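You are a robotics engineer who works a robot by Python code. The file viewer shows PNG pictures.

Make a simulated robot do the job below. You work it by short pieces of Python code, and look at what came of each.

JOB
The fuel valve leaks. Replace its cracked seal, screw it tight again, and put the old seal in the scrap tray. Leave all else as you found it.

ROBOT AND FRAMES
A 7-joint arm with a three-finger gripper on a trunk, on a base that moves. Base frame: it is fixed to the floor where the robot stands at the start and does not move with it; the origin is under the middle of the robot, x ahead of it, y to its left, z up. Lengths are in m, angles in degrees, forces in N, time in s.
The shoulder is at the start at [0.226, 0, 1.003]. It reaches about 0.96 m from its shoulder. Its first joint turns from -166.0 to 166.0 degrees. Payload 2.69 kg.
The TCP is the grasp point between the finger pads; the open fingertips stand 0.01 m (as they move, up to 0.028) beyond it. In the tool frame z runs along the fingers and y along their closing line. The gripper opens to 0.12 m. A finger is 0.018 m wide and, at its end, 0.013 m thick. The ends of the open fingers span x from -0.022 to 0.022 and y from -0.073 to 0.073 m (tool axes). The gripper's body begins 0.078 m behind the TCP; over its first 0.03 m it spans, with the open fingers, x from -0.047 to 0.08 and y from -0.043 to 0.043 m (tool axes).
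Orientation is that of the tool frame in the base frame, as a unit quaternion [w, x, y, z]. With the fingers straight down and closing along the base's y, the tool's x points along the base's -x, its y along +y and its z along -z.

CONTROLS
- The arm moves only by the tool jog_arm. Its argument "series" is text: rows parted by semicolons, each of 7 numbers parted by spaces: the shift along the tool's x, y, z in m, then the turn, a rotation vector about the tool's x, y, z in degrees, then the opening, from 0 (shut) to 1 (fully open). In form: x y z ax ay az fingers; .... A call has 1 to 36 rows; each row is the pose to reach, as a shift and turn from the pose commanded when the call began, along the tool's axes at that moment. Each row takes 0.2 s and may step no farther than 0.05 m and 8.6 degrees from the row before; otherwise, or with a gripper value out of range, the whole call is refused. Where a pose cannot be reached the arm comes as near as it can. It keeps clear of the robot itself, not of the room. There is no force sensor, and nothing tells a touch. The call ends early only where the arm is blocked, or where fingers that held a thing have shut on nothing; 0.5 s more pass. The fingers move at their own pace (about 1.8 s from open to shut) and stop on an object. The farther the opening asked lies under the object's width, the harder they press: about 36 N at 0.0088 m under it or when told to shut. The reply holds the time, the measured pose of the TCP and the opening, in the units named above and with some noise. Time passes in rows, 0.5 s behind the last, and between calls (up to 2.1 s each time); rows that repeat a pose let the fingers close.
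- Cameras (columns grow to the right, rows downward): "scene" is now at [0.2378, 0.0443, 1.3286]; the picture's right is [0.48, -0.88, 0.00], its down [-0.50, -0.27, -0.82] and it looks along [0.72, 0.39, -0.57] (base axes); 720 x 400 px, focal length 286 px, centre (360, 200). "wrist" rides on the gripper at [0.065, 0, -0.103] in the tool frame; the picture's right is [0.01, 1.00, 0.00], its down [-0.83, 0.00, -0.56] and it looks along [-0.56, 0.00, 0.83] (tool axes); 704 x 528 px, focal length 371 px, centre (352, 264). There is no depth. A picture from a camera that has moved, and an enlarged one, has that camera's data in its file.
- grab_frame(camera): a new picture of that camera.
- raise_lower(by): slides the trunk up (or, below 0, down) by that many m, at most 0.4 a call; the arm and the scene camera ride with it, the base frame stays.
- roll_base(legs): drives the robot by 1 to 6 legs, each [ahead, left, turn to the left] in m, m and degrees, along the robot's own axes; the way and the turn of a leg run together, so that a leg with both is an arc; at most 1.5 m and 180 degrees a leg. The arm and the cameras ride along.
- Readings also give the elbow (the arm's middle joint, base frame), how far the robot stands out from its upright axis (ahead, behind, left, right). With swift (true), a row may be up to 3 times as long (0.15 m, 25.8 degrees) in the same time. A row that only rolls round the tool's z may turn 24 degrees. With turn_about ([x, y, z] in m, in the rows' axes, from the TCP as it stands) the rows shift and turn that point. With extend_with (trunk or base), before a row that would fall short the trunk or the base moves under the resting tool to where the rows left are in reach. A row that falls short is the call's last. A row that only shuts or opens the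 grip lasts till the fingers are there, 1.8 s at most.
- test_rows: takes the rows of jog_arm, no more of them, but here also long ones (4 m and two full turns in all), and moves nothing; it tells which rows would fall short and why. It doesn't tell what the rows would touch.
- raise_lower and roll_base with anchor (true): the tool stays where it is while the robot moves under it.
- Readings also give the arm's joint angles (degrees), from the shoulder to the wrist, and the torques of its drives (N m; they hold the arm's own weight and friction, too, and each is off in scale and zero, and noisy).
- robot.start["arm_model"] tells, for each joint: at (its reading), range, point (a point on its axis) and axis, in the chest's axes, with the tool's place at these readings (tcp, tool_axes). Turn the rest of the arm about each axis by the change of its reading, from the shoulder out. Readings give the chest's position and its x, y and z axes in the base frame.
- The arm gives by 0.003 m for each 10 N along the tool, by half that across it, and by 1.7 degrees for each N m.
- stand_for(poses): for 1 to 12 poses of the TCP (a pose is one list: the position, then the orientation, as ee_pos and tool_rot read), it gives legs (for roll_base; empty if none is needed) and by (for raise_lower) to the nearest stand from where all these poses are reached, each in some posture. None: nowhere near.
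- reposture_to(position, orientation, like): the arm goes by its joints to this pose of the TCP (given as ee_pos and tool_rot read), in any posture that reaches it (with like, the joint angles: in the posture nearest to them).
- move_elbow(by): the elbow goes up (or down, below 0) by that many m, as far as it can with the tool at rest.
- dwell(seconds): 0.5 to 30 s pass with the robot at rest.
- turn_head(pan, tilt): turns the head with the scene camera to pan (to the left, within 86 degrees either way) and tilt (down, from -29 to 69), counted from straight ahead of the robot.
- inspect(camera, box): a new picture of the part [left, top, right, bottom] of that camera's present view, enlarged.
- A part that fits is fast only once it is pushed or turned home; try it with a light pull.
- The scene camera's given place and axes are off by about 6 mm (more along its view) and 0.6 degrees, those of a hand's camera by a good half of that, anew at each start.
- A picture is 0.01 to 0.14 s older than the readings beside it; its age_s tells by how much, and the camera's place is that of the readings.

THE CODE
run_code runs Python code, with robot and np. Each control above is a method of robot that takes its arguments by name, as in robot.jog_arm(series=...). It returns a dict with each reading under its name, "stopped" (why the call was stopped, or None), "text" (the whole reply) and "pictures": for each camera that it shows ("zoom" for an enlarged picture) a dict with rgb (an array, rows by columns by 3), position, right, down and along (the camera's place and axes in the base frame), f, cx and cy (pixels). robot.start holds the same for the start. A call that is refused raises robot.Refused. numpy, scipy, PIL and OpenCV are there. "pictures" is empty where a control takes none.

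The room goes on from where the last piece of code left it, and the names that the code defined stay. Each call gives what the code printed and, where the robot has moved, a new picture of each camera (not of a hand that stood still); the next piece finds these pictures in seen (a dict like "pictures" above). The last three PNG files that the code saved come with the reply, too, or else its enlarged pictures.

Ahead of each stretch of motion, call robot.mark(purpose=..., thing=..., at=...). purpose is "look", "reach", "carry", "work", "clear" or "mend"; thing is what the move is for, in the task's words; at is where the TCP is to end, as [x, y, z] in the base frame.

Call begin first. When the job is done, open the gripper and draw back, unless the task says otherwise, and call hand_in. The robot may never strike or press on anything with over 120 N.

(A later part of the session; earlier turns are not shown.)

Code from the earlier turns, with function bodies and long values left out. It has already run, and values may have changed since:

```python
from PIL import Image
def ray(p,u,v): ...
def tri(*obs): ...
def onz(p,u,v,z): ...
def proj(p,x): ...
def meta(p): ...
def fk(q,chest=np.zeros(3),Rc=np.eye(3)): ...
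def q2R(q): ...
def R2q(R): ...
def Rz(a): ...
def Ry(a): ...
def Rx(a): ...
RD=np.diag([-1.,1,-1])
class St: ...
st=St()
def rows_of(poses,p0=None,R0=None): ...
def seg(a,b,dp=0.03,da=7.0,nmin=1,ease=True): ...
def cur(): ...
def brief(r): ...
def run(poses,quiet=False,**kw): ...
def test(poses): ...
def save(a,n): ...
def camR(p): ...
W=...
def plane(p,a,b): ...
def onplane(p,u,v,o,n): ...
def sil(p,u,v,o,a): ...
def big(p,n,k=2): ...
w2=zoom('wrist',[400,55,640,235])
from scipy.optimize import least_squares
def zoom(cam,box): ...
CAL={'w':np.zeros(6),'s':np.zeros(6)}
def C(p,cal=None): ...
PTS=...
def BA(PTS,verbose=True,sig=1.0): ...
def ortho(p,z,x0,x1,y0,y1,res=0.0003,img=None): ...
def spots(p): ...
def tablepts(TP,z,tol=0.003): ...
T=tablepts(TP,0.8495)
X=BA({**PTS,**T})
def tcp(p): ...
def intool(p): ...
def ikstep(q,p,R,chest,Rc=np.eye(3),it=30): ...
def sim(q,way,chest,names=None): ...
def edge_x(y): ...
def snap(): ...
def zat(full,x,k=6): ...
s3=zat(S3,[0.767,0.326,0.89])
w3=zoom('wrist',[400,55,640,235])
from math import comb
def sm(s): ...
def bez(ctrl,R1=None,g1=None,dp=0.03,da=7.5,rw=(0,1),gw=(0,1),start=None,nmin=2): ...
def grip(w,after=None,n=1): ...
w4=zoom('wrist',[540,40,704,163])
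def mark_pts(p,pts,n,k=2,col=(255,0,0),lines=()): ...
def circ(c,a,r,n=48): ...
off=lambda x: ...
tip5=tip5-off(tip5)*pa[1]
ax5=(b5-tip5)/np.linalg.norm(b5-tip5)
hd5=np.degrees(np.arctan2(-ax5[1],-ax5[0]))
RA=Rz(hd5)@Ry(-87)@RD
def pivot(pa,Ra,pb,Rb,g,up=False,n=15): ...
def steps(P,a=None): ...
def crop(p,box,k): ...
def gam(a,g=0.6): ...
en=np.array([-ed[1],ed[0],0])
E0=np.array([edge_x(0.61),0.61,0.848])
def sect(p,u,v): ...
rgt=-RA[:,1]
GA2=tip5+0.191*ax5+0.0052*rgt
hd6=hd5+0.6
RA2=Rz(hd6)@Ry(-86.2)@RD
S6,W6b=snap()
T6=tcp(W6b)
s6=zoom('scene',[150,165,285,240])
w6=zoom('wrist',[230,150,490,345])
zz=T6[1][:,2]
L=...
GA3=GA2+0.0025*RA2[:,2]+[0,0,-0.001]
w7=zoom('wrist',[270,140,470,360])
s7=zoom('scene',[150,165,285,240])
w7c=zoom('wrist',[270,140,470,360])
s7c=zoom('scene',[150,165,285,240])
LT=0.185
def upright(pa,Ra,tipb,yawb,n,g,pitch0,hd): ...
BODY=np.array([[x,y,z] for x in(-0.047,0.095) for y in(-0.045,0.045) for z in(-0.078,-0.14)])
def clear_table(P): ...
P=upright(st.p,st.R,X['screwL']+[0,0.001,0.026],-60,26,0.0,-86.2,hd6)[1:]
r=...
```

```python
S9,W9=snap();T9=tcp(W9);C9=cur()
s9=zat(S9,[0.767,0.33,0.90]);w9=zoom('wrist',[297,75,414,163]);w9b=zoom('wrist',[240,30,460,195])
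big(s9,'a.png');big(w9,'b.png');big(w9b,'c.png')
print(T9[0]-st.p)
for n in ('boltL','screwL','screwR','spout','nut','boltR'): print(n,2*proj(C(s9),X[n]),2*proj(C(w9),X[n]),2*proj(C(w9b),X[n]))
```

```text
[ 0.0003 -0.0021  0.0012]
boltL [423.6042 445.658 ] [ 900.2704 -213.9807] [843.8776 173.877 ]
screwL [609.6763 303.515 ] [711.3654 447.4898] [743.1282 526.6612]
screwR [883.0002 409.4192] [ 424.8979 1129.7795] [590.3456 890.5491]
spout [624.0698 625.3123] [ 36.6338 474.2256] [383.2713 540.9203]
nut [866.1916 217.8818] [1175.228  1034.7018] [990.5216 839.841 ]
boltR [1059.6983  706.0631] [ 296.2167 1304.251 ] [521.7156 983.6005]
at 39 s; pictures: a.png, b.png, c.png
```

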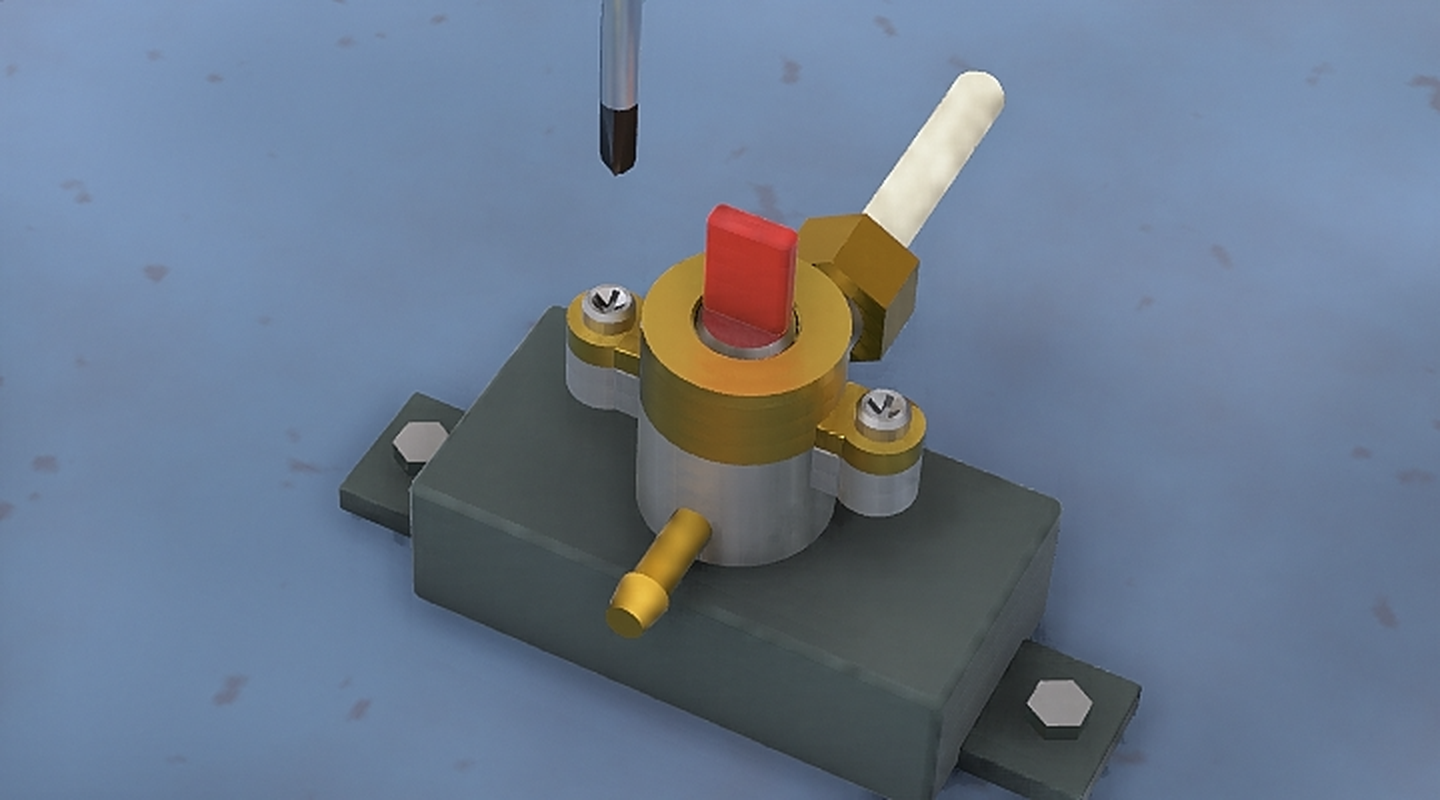

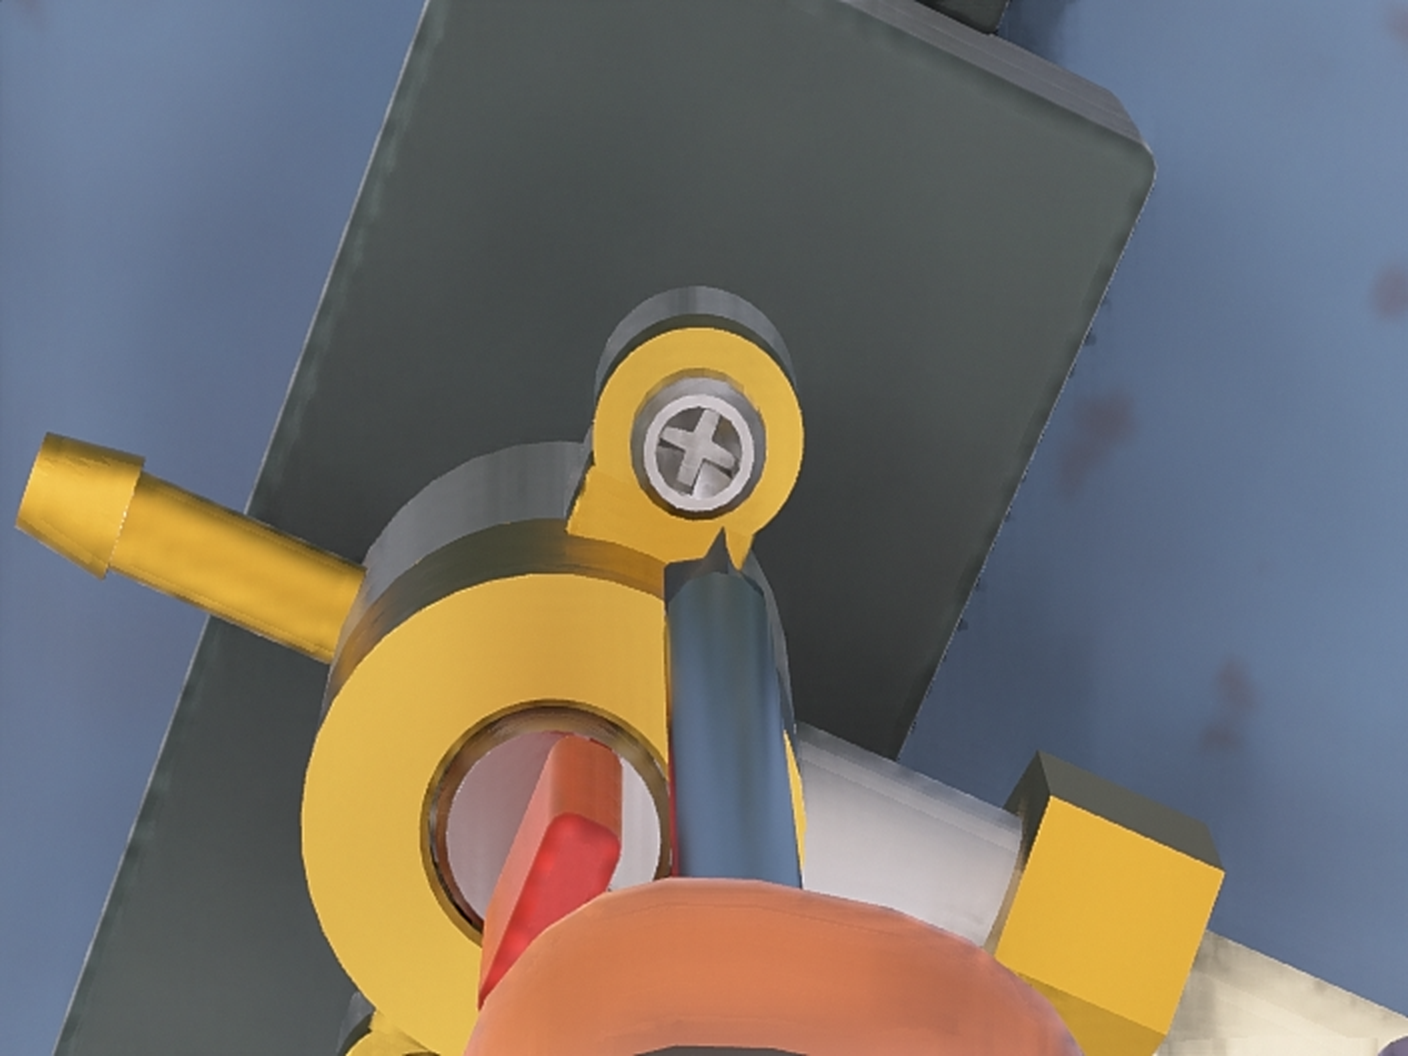

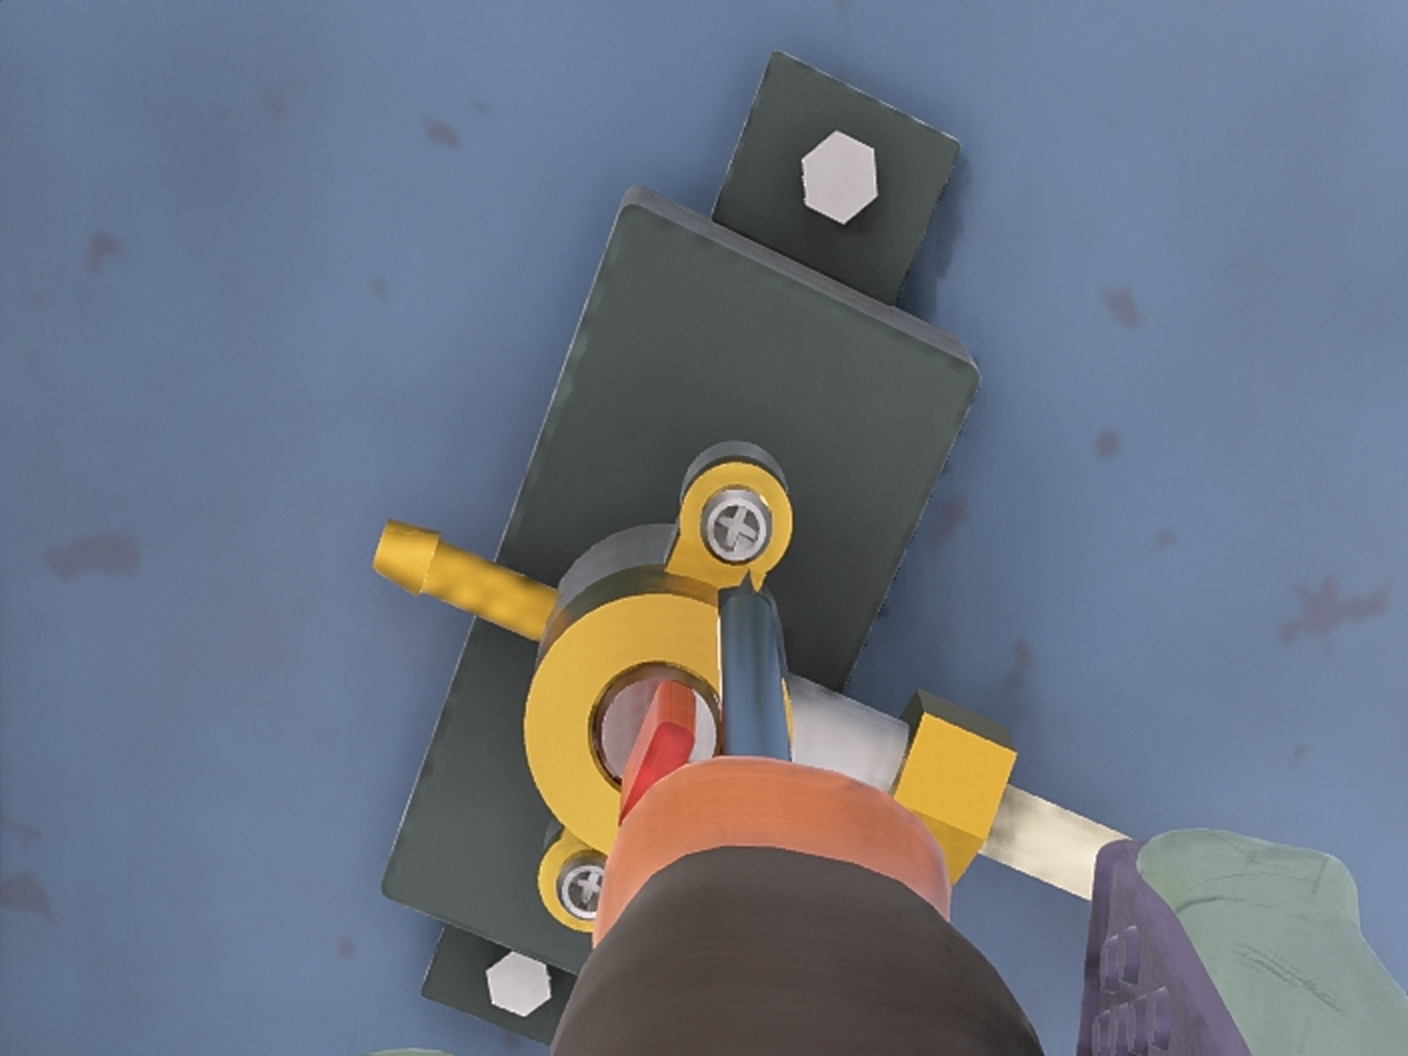

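```python
def reg(p,obs):
    c=dict(C(p));A=np.eye(3)*0.02;b=np.zeros(3)
    for x,u,v in obs:
        o,d=ray(c,u,v);M=np.eye(3)-np.outer(d,d);A+=M;b+=M@(np.array(x)-o)
    c['position']=c['position']+np.linalg.solve(A,b)*(1+0.02/len(obs));return c
PTS['boltL']+=[(w3,537.5/2,222/2),(w4,848/2,845/2),(w9b,840/2,177.5/2),(s9,422/2,442/2)]
PTS['boltR']+=[(w9b,519/2,984/2),(s9,1059.5/2,703/2),(s3,1042.5/2,652/2)]
PTS['screwL']+=[(w9,699/2,453/2),(s9,608/2,299.5/2),(s3,591/2,249/2),(w3,671/2,823/2)]
PTS['screwR']+=[(w9b,587/2,890/2),(s9,883.5/2,405.5/2),(s3,866/2,354.5/2)]
PTS['spout']+=[(w9,32/2,481/2),(s9,625/2,622/2),(s3,608/2,571/2),(w3,101/2,973/2)]
PTS['nut']+=[(w9,1167/2,1034/2),(s9,864/2,213/2),(s3,847/2,163/2),(w3,1109/2,1029/2)]
def BA2(PTS,verbose=True):
    names=list(PTS);X0=[tri(*[(C(p),u,v) for p,u,v in PTS[n]])[0] for n in names]
    key=lambda p:tuple(np.round(p['position'],4));G=sorted({key(p) for n in names for p,_,_ in PTS[n]});ng=len(G);o=13+6*ng
    x0=np.concatenate([CAL['w'],CAL['s'],[0.849],np.zeros(6*ng)]+X0)
    pads=[(w2,262/2,633/2,[0.022,0.0275,0.0268]),(w2,222/2,915/2,[0.004,0.0275,0.0268])]
    def cam(x,p):
        g=G.index(key(p));return C(p,{'w':x[:6]+x[13+6*g:19+6*g],'s':x[6:12]+0.6*x[13+6*g:19+6*g]})
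    def res(x):
        out=[x[:3]/0.004,x[3:6]/0.007,x[6:9]/0.007,x[9:12]/0.011,x[13:o]/np.tile([0.0008]*3+[0.0017]*3,ng)];cache={}
        for i,n in enumerate(names):
            Xp=x[o+3*i:o+3+3*i]
            if n[0]=='T': out.append([(Xp[2]-x[12])/0.0001])
            for p,u,v in PTS[n]:
                if id(p) not in cache: cache[id(p)]=cam(x,p)
                out.append((proj(cache[id(p)],Xp)-[u,v])/(1.2 if n[0]=='T' else 0.6))
        g=lambda n:x[o+3*names.index(n):o+3*names.index(n)+3]
        out.append(np.array([g('screwL')[2]-g('screwR')[2],g('boltL')[2]-g('boltR')[2],*((g('screwL')+g('screwR')-g('boltL')-g('boltR'))[:2]/2)])/0.00007)
        for p,u,v,xt in pads:
            pt,Rt=tcp(p);out.append((proj(C(p,{'w':x[:6]}),pt+Rt@xt)-[u,v])/6)
        return np.concatenate(out)
    s=least_squares(res,x0,x_scale=0.001,loss='soft_l1');x=s.x;sd=np.sqrt(np.diag(np.linalg.inv(s.jac.T@s.jac)))
    print('w',x[:3]*1000,np.degrees(x[3:6]),'sd',sd[:3]*1000,np.degrees(sd[3:6]));print('s',x[6:9]*1000,np.degrees(x[9:12]),'sd',sd[6:9]*1000,np.degrees(sd[9:12]));print('table',x[12],sd[12])
    out={n:x[o+3*i:o+3+3*i] for i,n in enumerate(names)}
    for n in names:
        if n[0]!='T': print(n,out[n],[tuple(np.round(proj(cam(x,p),out[n])-[u,v],1).tolist()) for p,u,v in PTS[n]])
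    for g in range(ng): print(np.array(G[g]),x[13+6*g:16+6*g]*1000,np.degrees(x[16+6*g:19+6*g]))
    CAL['w']=x[:6].copy();CAL['s']=x[6:12].copy();out['zt']=x[12]
    return out
X=BA2({**PTS,**T})
a=reg(s9,[(X['screwL'],608/2,299.5/2)]);b=reg(w9,[(X['screwL'],699/2,453/2)])
sh,e=tri((a,618.3/2,157/2),(b,713/2,576/2));print('shoulder-screw',1000*(sh-X['screwL']),e)
print('in commanded tool',1000*st.R.T@(sh-st.p))
print('in true tool',1000*T9[1].T@(sh-(T9[0]+b['position']-C(w9)['position'])))
```

```text
w [-5.356  -0.741   3.6734] [ 0.152   0.3191 -0.0319] sd [0.6351 0.6959 1.2881] [0.0807 0.1356 0.1429]
s [ 3.7166  4.5532 -7.5912] [ 0.1095 -0.3614 -0.2173] sd [1.6358 1.4331 1.9845] [0.1113 0.1511 0.1449]
table 0.8485108065882974 0.0013635671344891546
boltL [0.7585 0.3875 0.8582] [(0.1, -0.0), (-0.1, 0.1), (0.6, -0.0), (0.0, -0.1), (-0.0, 0.0), (-0.3, -0.2), (0.2, 0.2)]
screwL [0.7635 0.3508 0.9123] [(-0.5, 0.9), (-0.2, -0.4), (0.4, 0.0), (-0.1, -0.1), (0.6, -0.4), (0.2, -0.2), (0.3, -0.1), (-0.0, 0.6)]
screwR [0.7698 0.301  0.9124] [(0.2, -0.2), (-0.1, -1.3), (0.7, 0.8), (-0.2, 0.1), (0.0, 0.4)]
spout [0.726  0.3205 0.8865] [(0.5, 0.2), (-0.1, 1.2), (0.2, -0.1), (-1.3, 0.6), (-0.0, -0.1), (-0.4, -0.0), (-0.3, 0.1), (-0.1, 0.1)]
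nut [0.8143 0.3321 0.9039] [(-0.0, -0.5), (-0.1, -0.6), (-0.7, 0.4), (0.3, -0.1), (0.2, -0.3), (0.1, -0.6)]
boltR [0.7747 0.2642 0.8582] [(0.1, 0.4), (0.4, 0.1), (-0.1, -0.1), (-0.0, -0.1), (-0.2, -0.1)]
sheetR [1.0245 0.3573 0.8533] [(0.1, 0.3), (0.2, 0.3)]
[0.2377 0.0443 1.3284] [ 0.0088 -0.142  -0.1725] [ 0.0153 -0.0118 -0.0297]
[0.2378 0.0443 1.3286] [-0.0787 -0.0051  0.0065] [ 0.0107 -0.0267 -0.017 ]
[0.2378 0.0443 1.3287] [-0.0561 -0.0047  0.1156] [-0.0092 -0.0128  0.0016]
[0.2747 0.2975 1.2213] [0.3554 0.1579 0.2041] [-0.0079  0.0668 -0.0182]
[0.4335 0.1298 1.3115] [0.0567 0.0624 0.031 ] [-0.0115  0.0276  0.0158]
[0.4335 0.1298 1.3121] [ 0.0953  0.1186 -0.0236] [-0.0036  0.0195  0.0259]
[0.443  0.3673 1.0257] [-0.0642 -0.3749  0.0357] [-0.0586  0.0111 -0.0055]
[0.6681 0.4104 0.983 ] [-0.3653  0.3022  0.3982] [-0.0125 -0.0191  0.0033]
[0.6833 0.4157 1.0818] [ 0.1733  0.1968 -0.3515] [ 0.0213  0.0286 -0.0502]
[0.685  0.4157 1.0823] [-0.1553 -0.0078  0.1723] [ 0.0306 -0.0035  0.0323]
[0.7316 0.4062 1.2278] [ 0.3504 -0.0761 -0.4462] [ 0.0214 -0.0472  0.0397]
shoulder-screw [ 0.86   -0.4899 31.5384] [0.0002, 0.0002]
in commanded tool [ -1.5992  -0.6523 179.8291]
in true tool [ -0.4512  -0.4409 180.9184]
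at 39 s; pictures: none, as the robot has not moved
```

```python
TIP=np.array([-0.00045,-0.00044,0.185])
# commanded-frame offset: true tip = commanded tip + DOFF
DOFF=(sh+[0,0,-0.0041])-(st.p+st.R@TIP);print(DOFF)
st.yaw=-60.
def tp(x,yaw,g=0.0):
    R=Rz(yaw)@RD;return (np.array(x)-DOFF-R@TIP,R,g)
def tipnow(): return st.p+st.R@TIP+DOFF
def spin(x0,y0,x1,y1,da=23.5,dp=0.01,ease=True):
    d=y1-y0;n=max(1,int(np.ceil(abs(d)/da)),int(np.ceil(np.linalg.norm(np.array(x1)-x0)/dp)))
    w=np.ones(n)
    if ease and n>2: w=np.concatenate([[0.5],np.ones(n-1),[0.5]])
    s=np.cumsum(w)/w.sum()
    return [tp(np.array(x0)+(np.array(x1)-x0)*k,y0+d*k,st.g) for k in s]
SL,SR=X['screwL'].copy(),X['screwR'].copy()
P=spin(tipnow(),st.yaw,SL+[0,0,0.005],-251.6)
robot.mark(purpose='reach',thing='left screw',at=P[-1][0].tolist())
try:
    r=run(P);st.yaw=-251.6
except robot.Refused as e: print('refused',e)
```

```text
[ 0.0004 -0.0011  0.0011]
refused row 2 steps farther than a row can; nothing moved
at 39 s; pictures: scene, wrist
```

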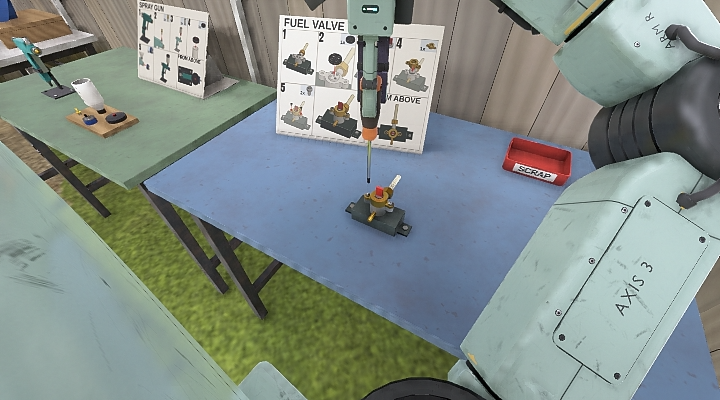

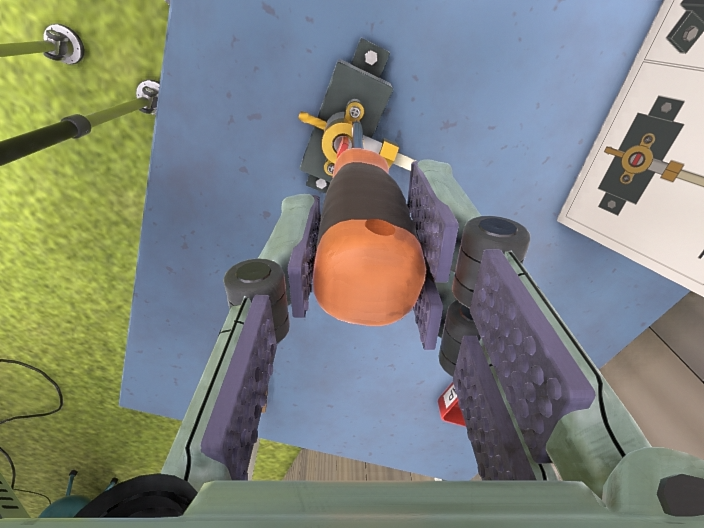

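```python
x0=tipnow()
P=[tp(x0+[0,0,-0.005],-66)]+spin(x0+[0,0,-0.005],-66,SL+[0,0,0.0135],-245,ease=False)+[tp(SL+[0,0,0.008],-251.6),tp(SL+[0,0,0.005],-251.6)]
r=run(P);st.yaw=-251.6
def look(x=None,k=6,show=True):
    global S,W,sz,wz
    S,W=snap();x=tipnow() if x is None else x
    sz=zat(S,x,6);wz=zoom('wrist',[297,75,414,163])
    if show:
        u,v=proj(C(sz),x);u=int(u);v=int(v);st.sbox=(u-80,v-70);
        save(np.hstack([crop(sz,(u-80,v-70,u+80,v+70),5),crop(wz,(215,160,495,440),3)[70:770,70:770]]),'a.png')
def spx(u,v): return st.sbox[0]+u/5,st.sbox[1]+v/5
def wpx(u,v): return 215+(u-800+70)/3,160+(v+70)/3
look(SL)
```

```text
t 41.7 stopped None ee [0.7616, 0.3518, 1.1024] rot [-0.001, 0.812, -0.584, 0.001] grip 0.033
 q [19.3, 123.6, -66.6, 94.5, -53.2, 106.7, 159.5] tau [-1.31, 9.78, 6.22, -6.6, -0.05, -0.04, -0.1] elbow [0.7232, 0.0157, 1.2122] chest [0.3357, 0.0791, 1.0033] base [0.2063, 0.08, 0.1]
 err mm [-1.1935  0.4376  1.1454] deg [ 0.0259 -0.1599  0.1517]
at 42 s; pictures: scene, wrist, a.png
```

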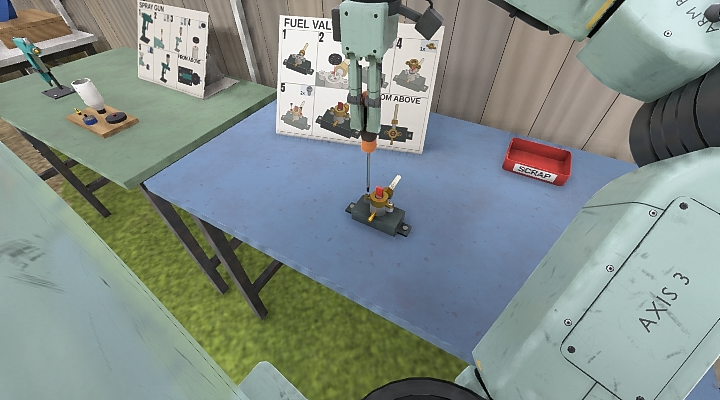

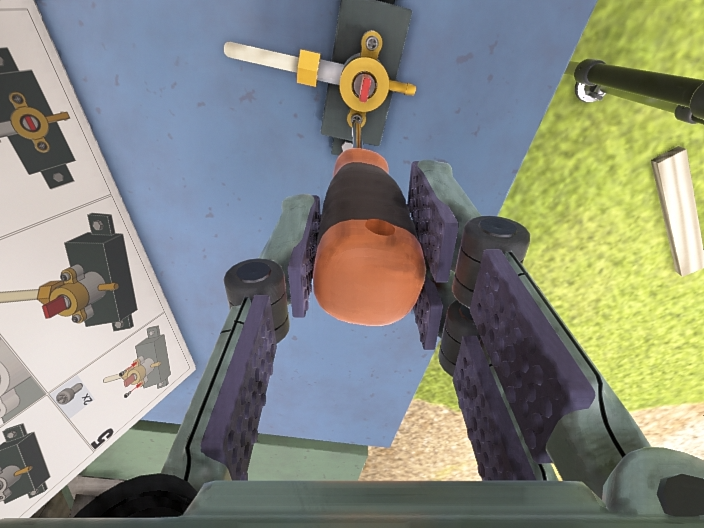

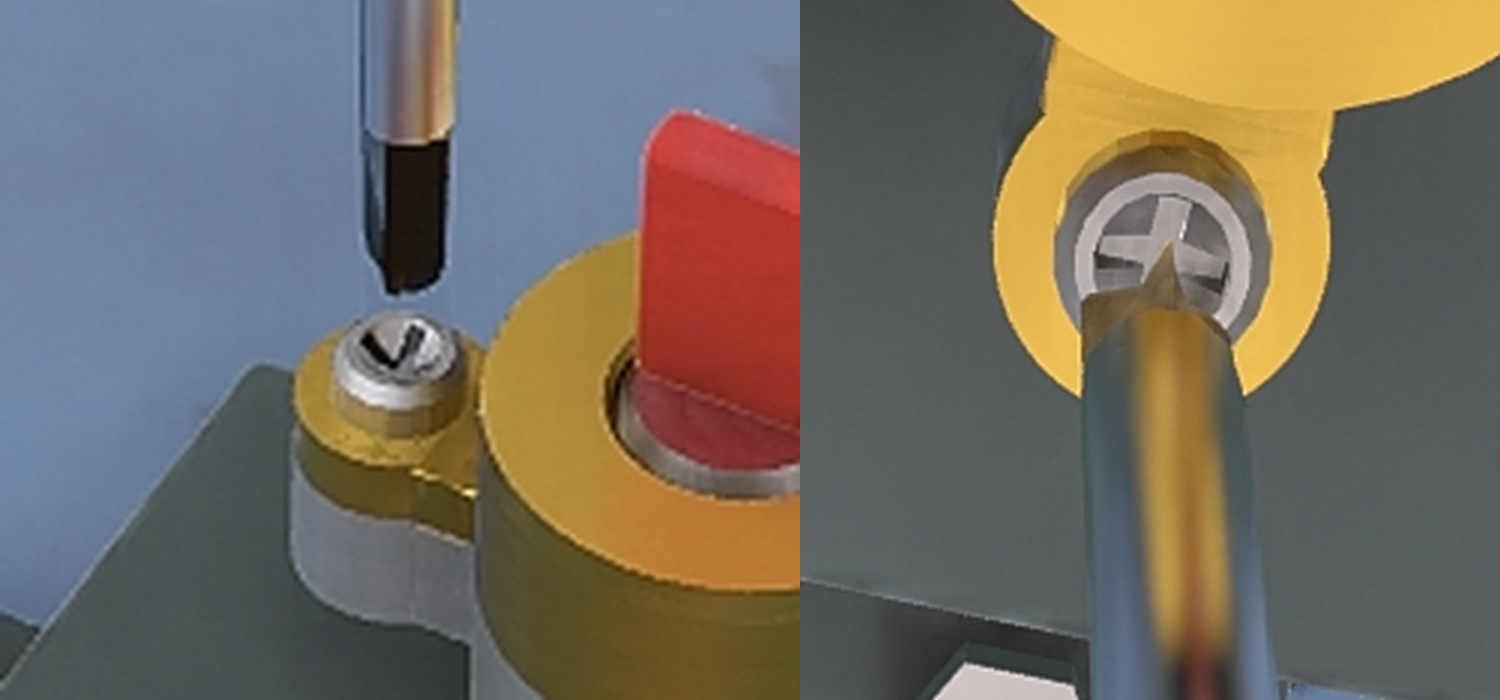

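```python
def tipoff(scr,s_scr,w_scr,s_sh,w_sh=(1155,314)):
    a=reg(sz,[(scr,*spx(*s_scr))]);b=reg(wz,[(scr,*wpx(*w_scr))])
    sh,e=tri((a,*spx(*s_sh)),(b,*wpx(*w_sh)));print('shoulder-screw mm',1000*(sh-scr),e)
    return (sh+[0,0,-0.0041])-(st.p+st.R@TIP)
d=tipoff(SL,(402,347),(1163,262),(405,250));print(d,DOFF)
assert np.linalg.norm(d-DOFF)<0.0015
DOFF=d
r=run([tp(SL+[0,0,z],st.yaw) for z in(0.0025,0.0005,-0.001,-0.002,-0.003)])
look(SL)
```

```text
shoulder-screw mm [0.3681 0.2359 8.5655] [0.0, 0.0]
[ 0.0008 -0.0009  0.0005] [ 0.0004 -0.0011  0.0011]
t 42.9 stopped None ee [0.7618, 0.3524, 1.0951] rot [0.0, 0.813, -0.583, 0.001] grip 0.033
 q [19.5, 123.1, -67.0, 95.4, -53.4, 106.0, 159.6] tau [-2.27, 10.11, 6.14, -6.78, -0.02, 0.03, -0.07] elbow [0.7228, 0.0131, 1.2098] chest [0.3356, 0.079, 1.0034] base [0.2062, 0.08, 0.1]
 err mm [-0.6254  1.2736  1.311 ] deg [-0.067  -0.0929  0.3116]
at 43 s; pictures: scene, wrist, a.png
```

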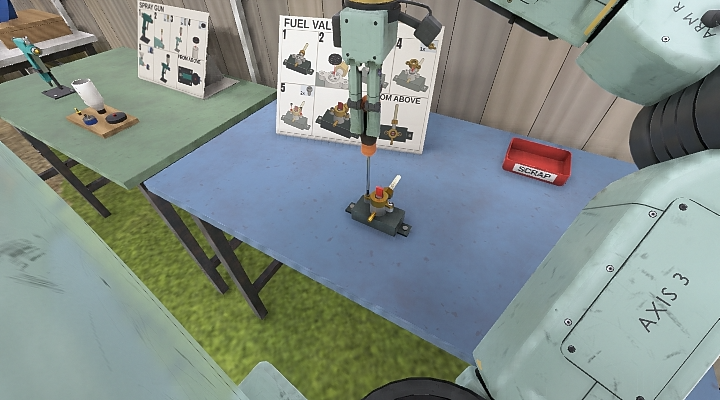

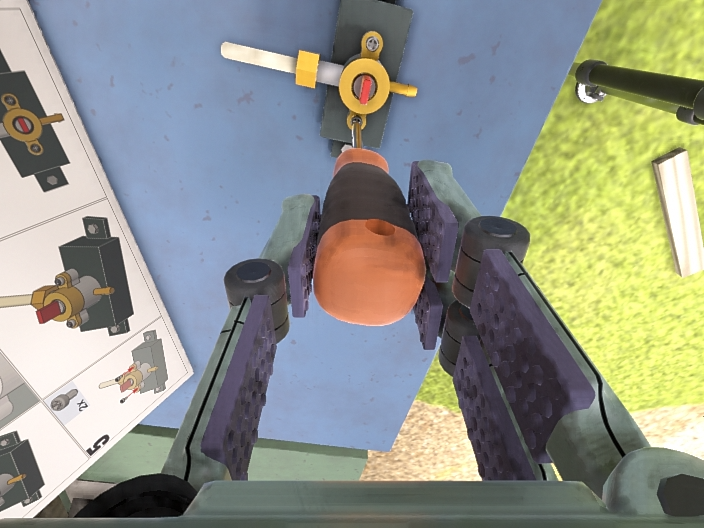

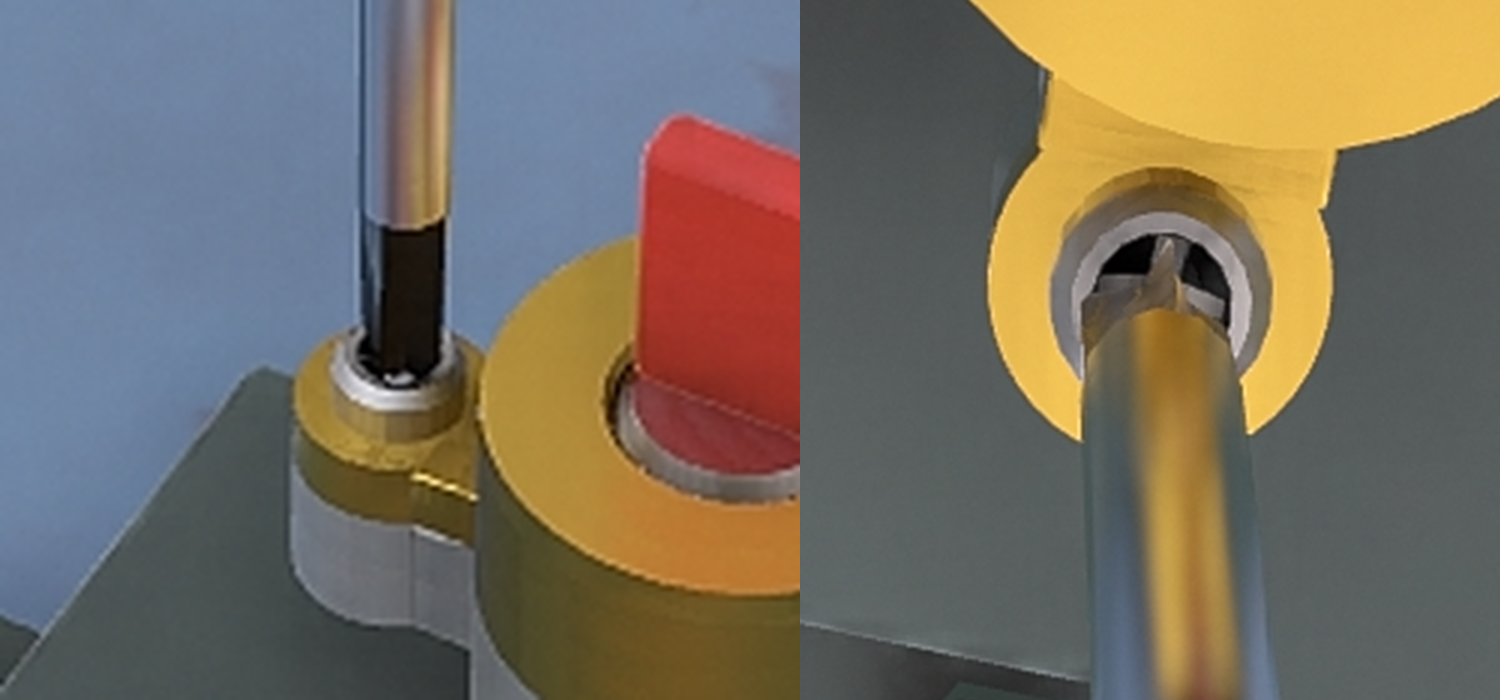

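```python
robot.mark(purpose='work',thing='left screw',at=tp(SL+[0,0,-0.006],st.yaw)[0].tolist())
r=run([tp(SL+[0,0,z],st.yaw) for z in(-0.0045,-0.006)])
look(SL)
```

```text
t 43.6 stopped None ee [0.7625, 0.3511, 1.0944] rot [-0.002, 0.812, -0.584, 0.001] grip 0.033
 q [19.7, 123.0, -66.9, 95.7, -53.5, 105.7, 159.7] tau [-1.96, 9.83, 4.57, -5.31, -0.11, 0.02, 0.03] elbow [0.7227, 0.0094, 1.211] chest [0.3344, 0.0793, 1.003] base [0.2062, 0.08, 0.1]
 err mm [ 0.0746 -0.0264  3.611 ] deg [ 0.1188 -0.227   0.1517]
at 44 s; pictures: scene, wrist, a.png
```

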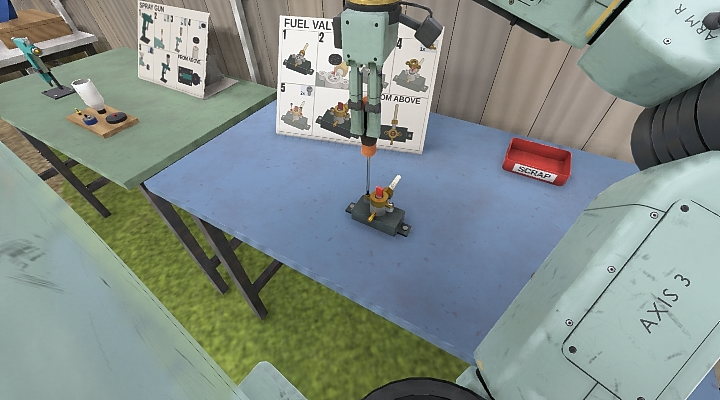

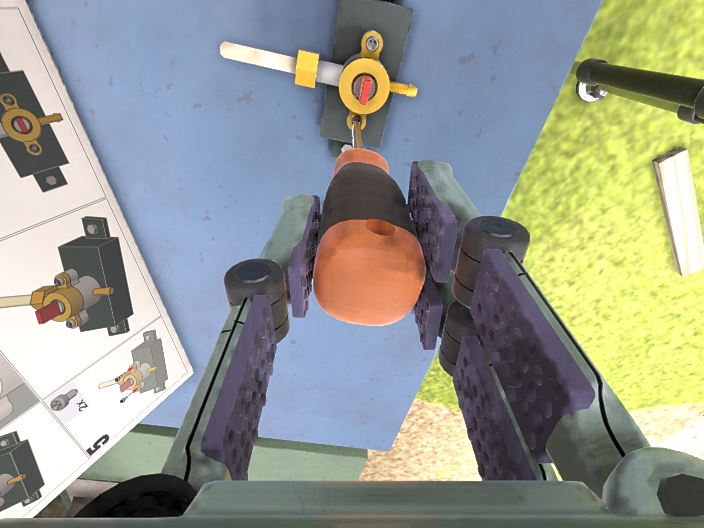

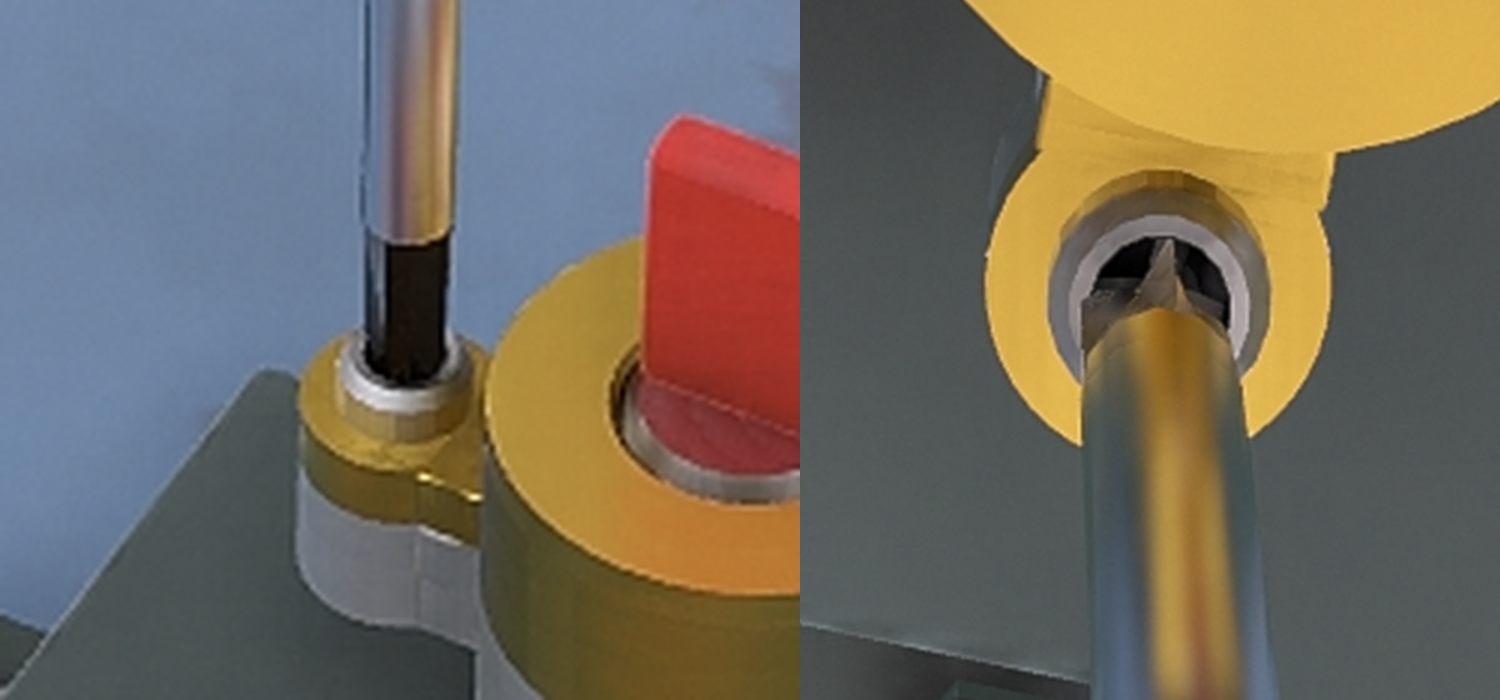

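```python
x=SL+[0,0,-0.008]
P=[tp(x,st.yaw)]+spin(x,st.yaw,x,st.yaw+45,da=8,ease=False)
r=run(P);st.yaw+=45
look(SL)
```

```text
t 45.4 stopped None ee [0.7625, 0.3509, 1.0944] rot [-0.002, 0.973, -0.233, 0.004] grip 0.033
 q [15.7, 115.7, -61.4, 95.9, -59.5, 112.6, 120.0] tau [-1.92, 8.83, 4.22, -3.84, -0.02, 0.03, -0.02] elbow [0.7477, 0.0244, 1.1758] chest [0.3349, 0.0803, 1.0024] base [0.2062, 0.08, 0.1]
 err mm [-0.4063 -0.1974  5.611 ] deg [ 0.1175 -0.4985 -0.3336]
at 45 s; pictures: scene, wrist, a.png
```

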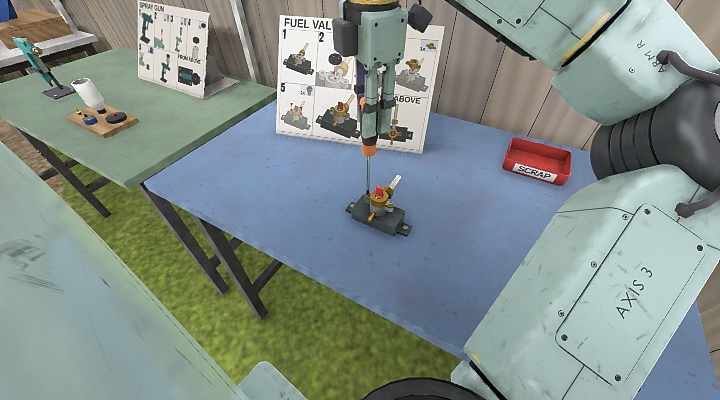

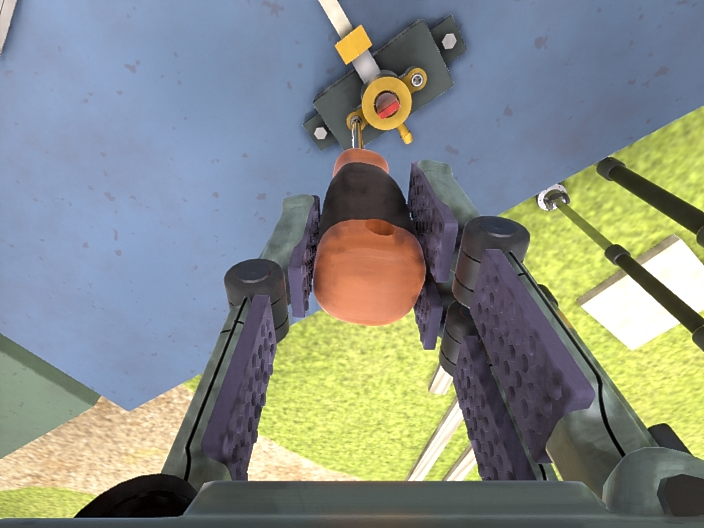

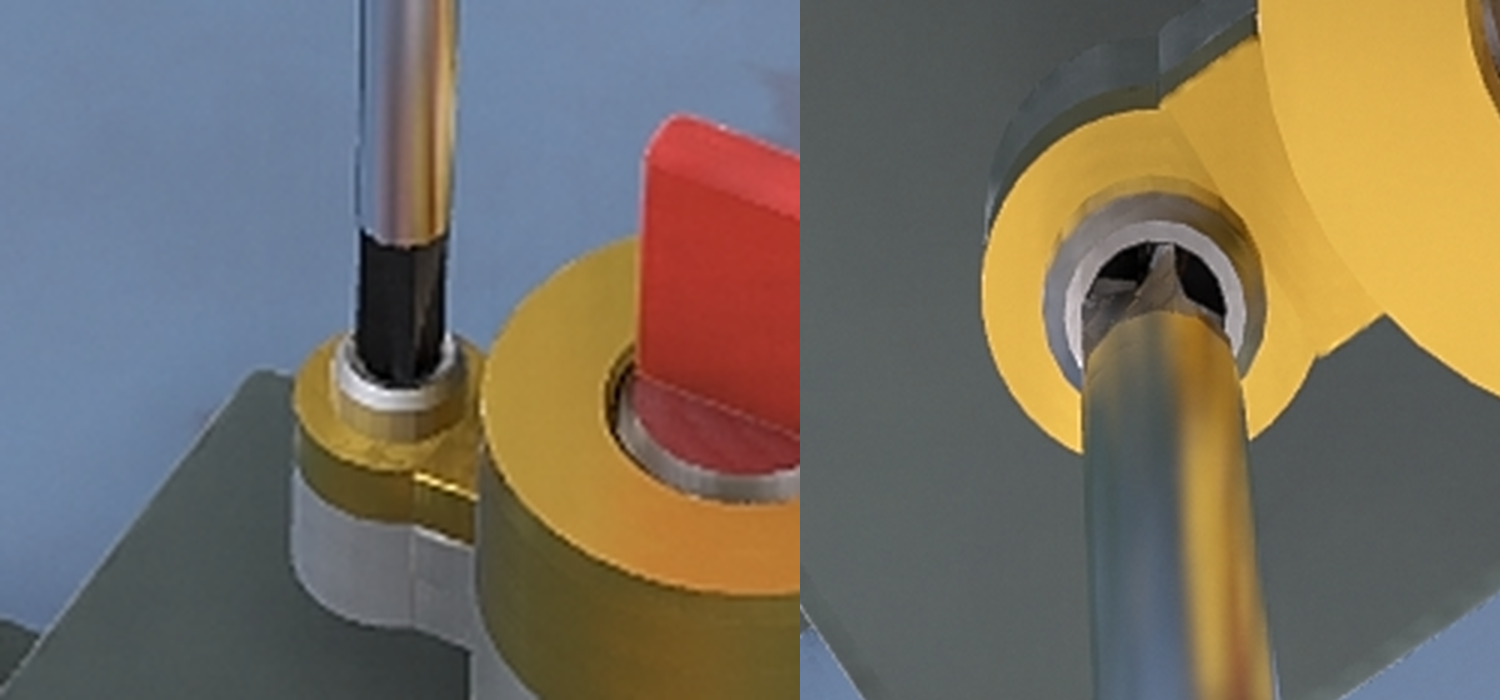

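```python
P=spin(SL+[0,0,-0.008],st.yaw,SL+[0,0,-0.006],st.yaw+30,da=15,ease=False)+spin(SL+[0,0,-0.006],st.yaw+30,SL+[0,0,-0.0052],72,da=22,ease=False)+[tp(SL+[0,0,-0.0045],78)]
r=run(P);st.yaw=78
look(SL);Image.open('a.png').save('b.png')
r=run([tp(SL+[0,0,z],75) for z in(-0.002,0.001,0.004)]);st.yaw=75
look(SL)
```

```text
t 48.7 stopped None ee [0.7623, 0.3523, 1.0942] rot [0.003, -0.629, 0.777, 0.001] grip 0.033
 q [14.1, 113.0, -59.2, 95.7, -61.3, 115.2, -163.2] tau [-1.51, 10.87, 5.65, -4.99, 0.13, -0.08, -0.04] elbow [0.7593, 0.0303, 1.1598] chest [0.3352, 0.0805, 1.0026] base [0.2062, 0.08, 0.1]
 err mm [0.123  0.9564 1.911 ] deg [ 0.3055 -0.1951 -0.018 ]
t 49.5 stopped None ee [0.7616, 0.3511, 1.1024] rot [0.002, -0.609, 0.793, 0.001] grip 0.033
 q [14.1, 114.0, -59.2, 94.7, -60.7, 115.4, -161.0] tau [-2.16, 11.81, 6.02, -5.51, 0.1, 0.09, 0.02] elbow [0.7551, 0.034, 1.1667] chest [0.3353, 0.0805, 1.0026] base [0.2062, 0.08, 0.1]
 err mm [-0.5594 -0.2715  1.611 ] deg [ 0.2305 -0.1121  0.0463]
at 50 s; pictures: scene, wrist, b.png, a.png
```

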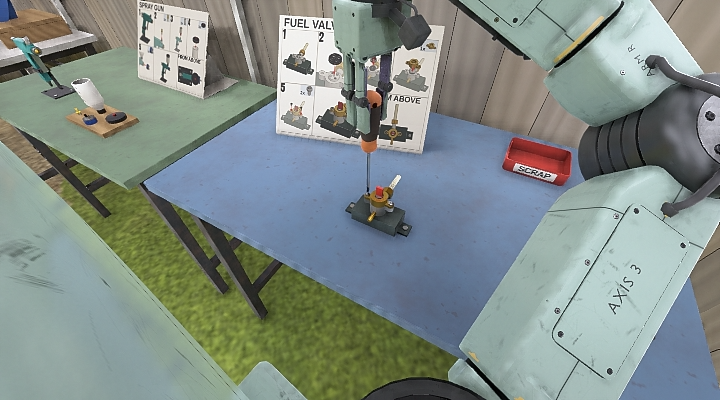

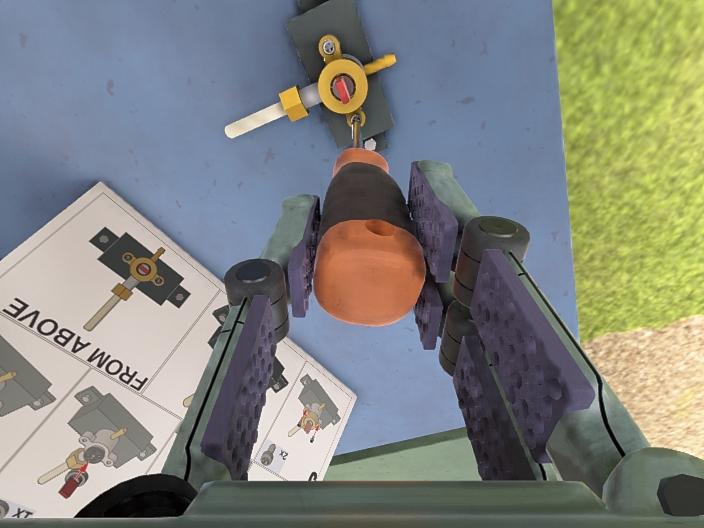

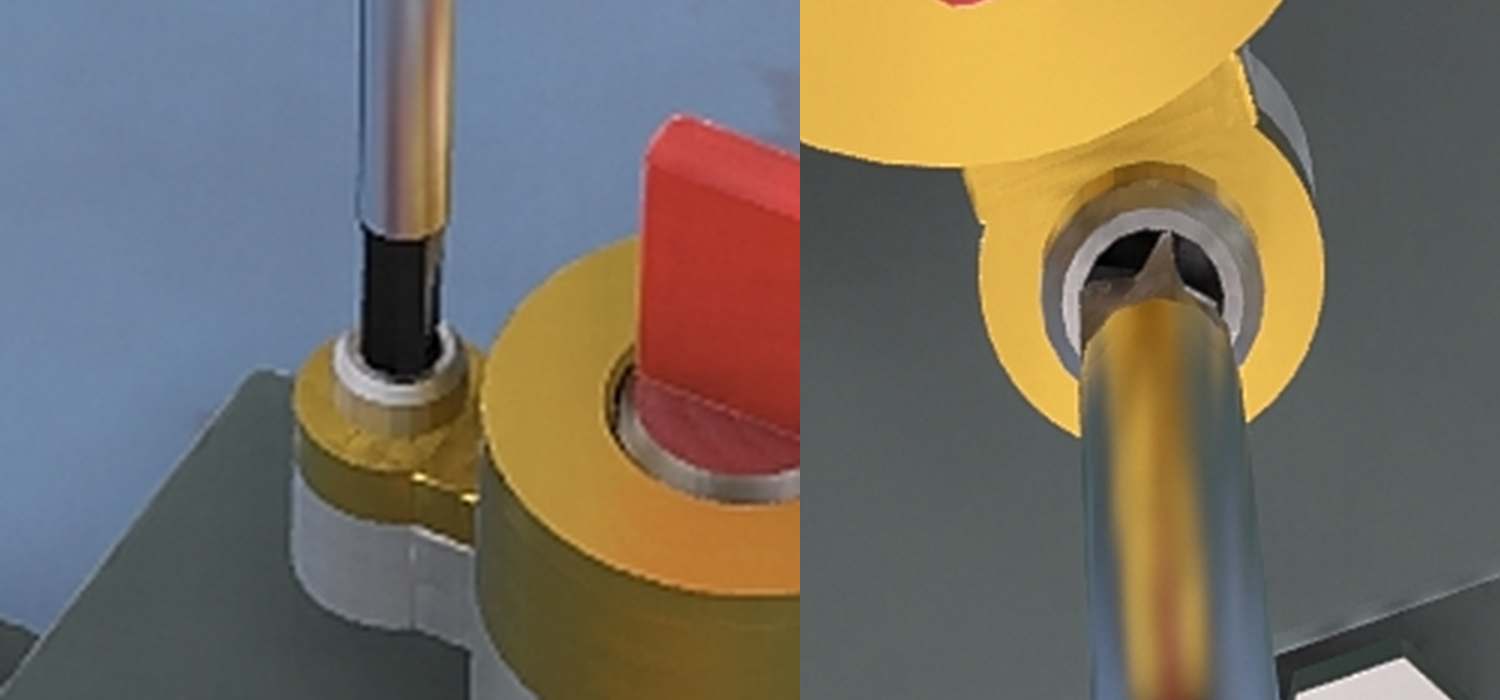

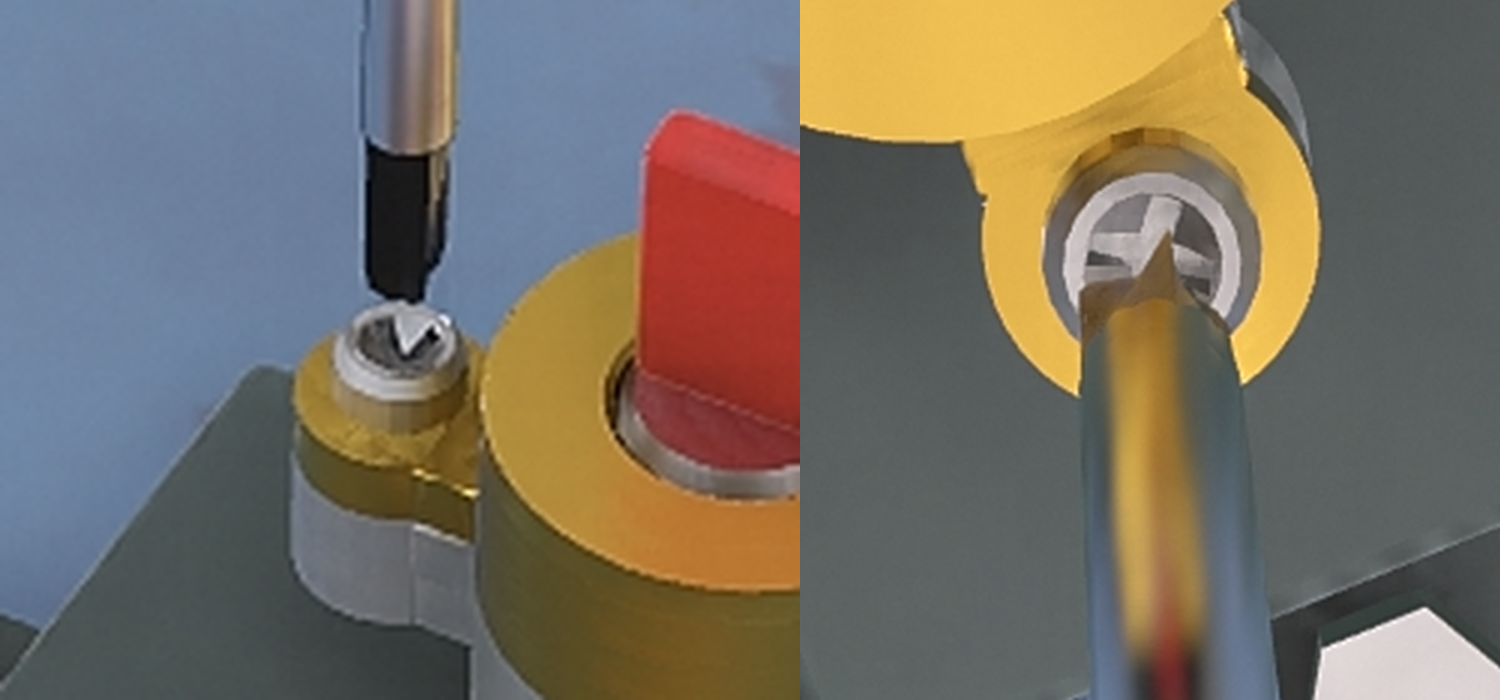

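```python
TIP=np.array([0.0,-0.0005,0.185]);DOFF=np.array([0.0008,-0.0008,0.0005])
def unscrew(Sx,h,y0=-198.5,y1=78,pre=0.0016,up=0.003):
    top=Sx+[0,0,h];rise=0.0008*(y1-y0-6.5)/360;Z=lambda z:top+[0,0,z]
    P=spin(tipnow(),st.yaw,Z(0.002),y0+5,ease=False) if abs(st.yaw-y0)>8 else []
    P+=[tp(Z(0.0005),y0),tp(Z(-0.002),y0),tp(Z(-0.0042),y0),tp(Z(-0.0042-pre),y0+6)]
    P+=spin(Z(-0.0042-pre),y0+6,Z(-0.0042-pre+rise),y1-8,ease=False)
    P+=[tp(Z(-0.0048+rise),y1),tp(Z(-0.003+rise),y1-3),tp(Z(rise),y1-4),tp(Z(rise+up),y1-4)]
    r=run(P,quiet=True);st.yaw=y1-4;print('t',r['t'],r['joint angles'],r['grip_width'],'h',h+rise);return h+rise
hL=0.00072
hL=unscrew(SL,hL);look(SL);Image.open('a.png').save('b.png')
hL=unscrew(SL,hL);look(SL)
```

```text
t 56.2 [14.1, 114.3, -59.5, 94.7, -60.6, 115.2, -160.2] 0.033 h 0.00132
t 63.0 [13.9, 114.4, -59.4, 94.4, -60.5, 115.4, -160.0] 0.033 h 0.0019199999999999998
at 63 s; pictures: scene, wrist, b.png, a.png
```

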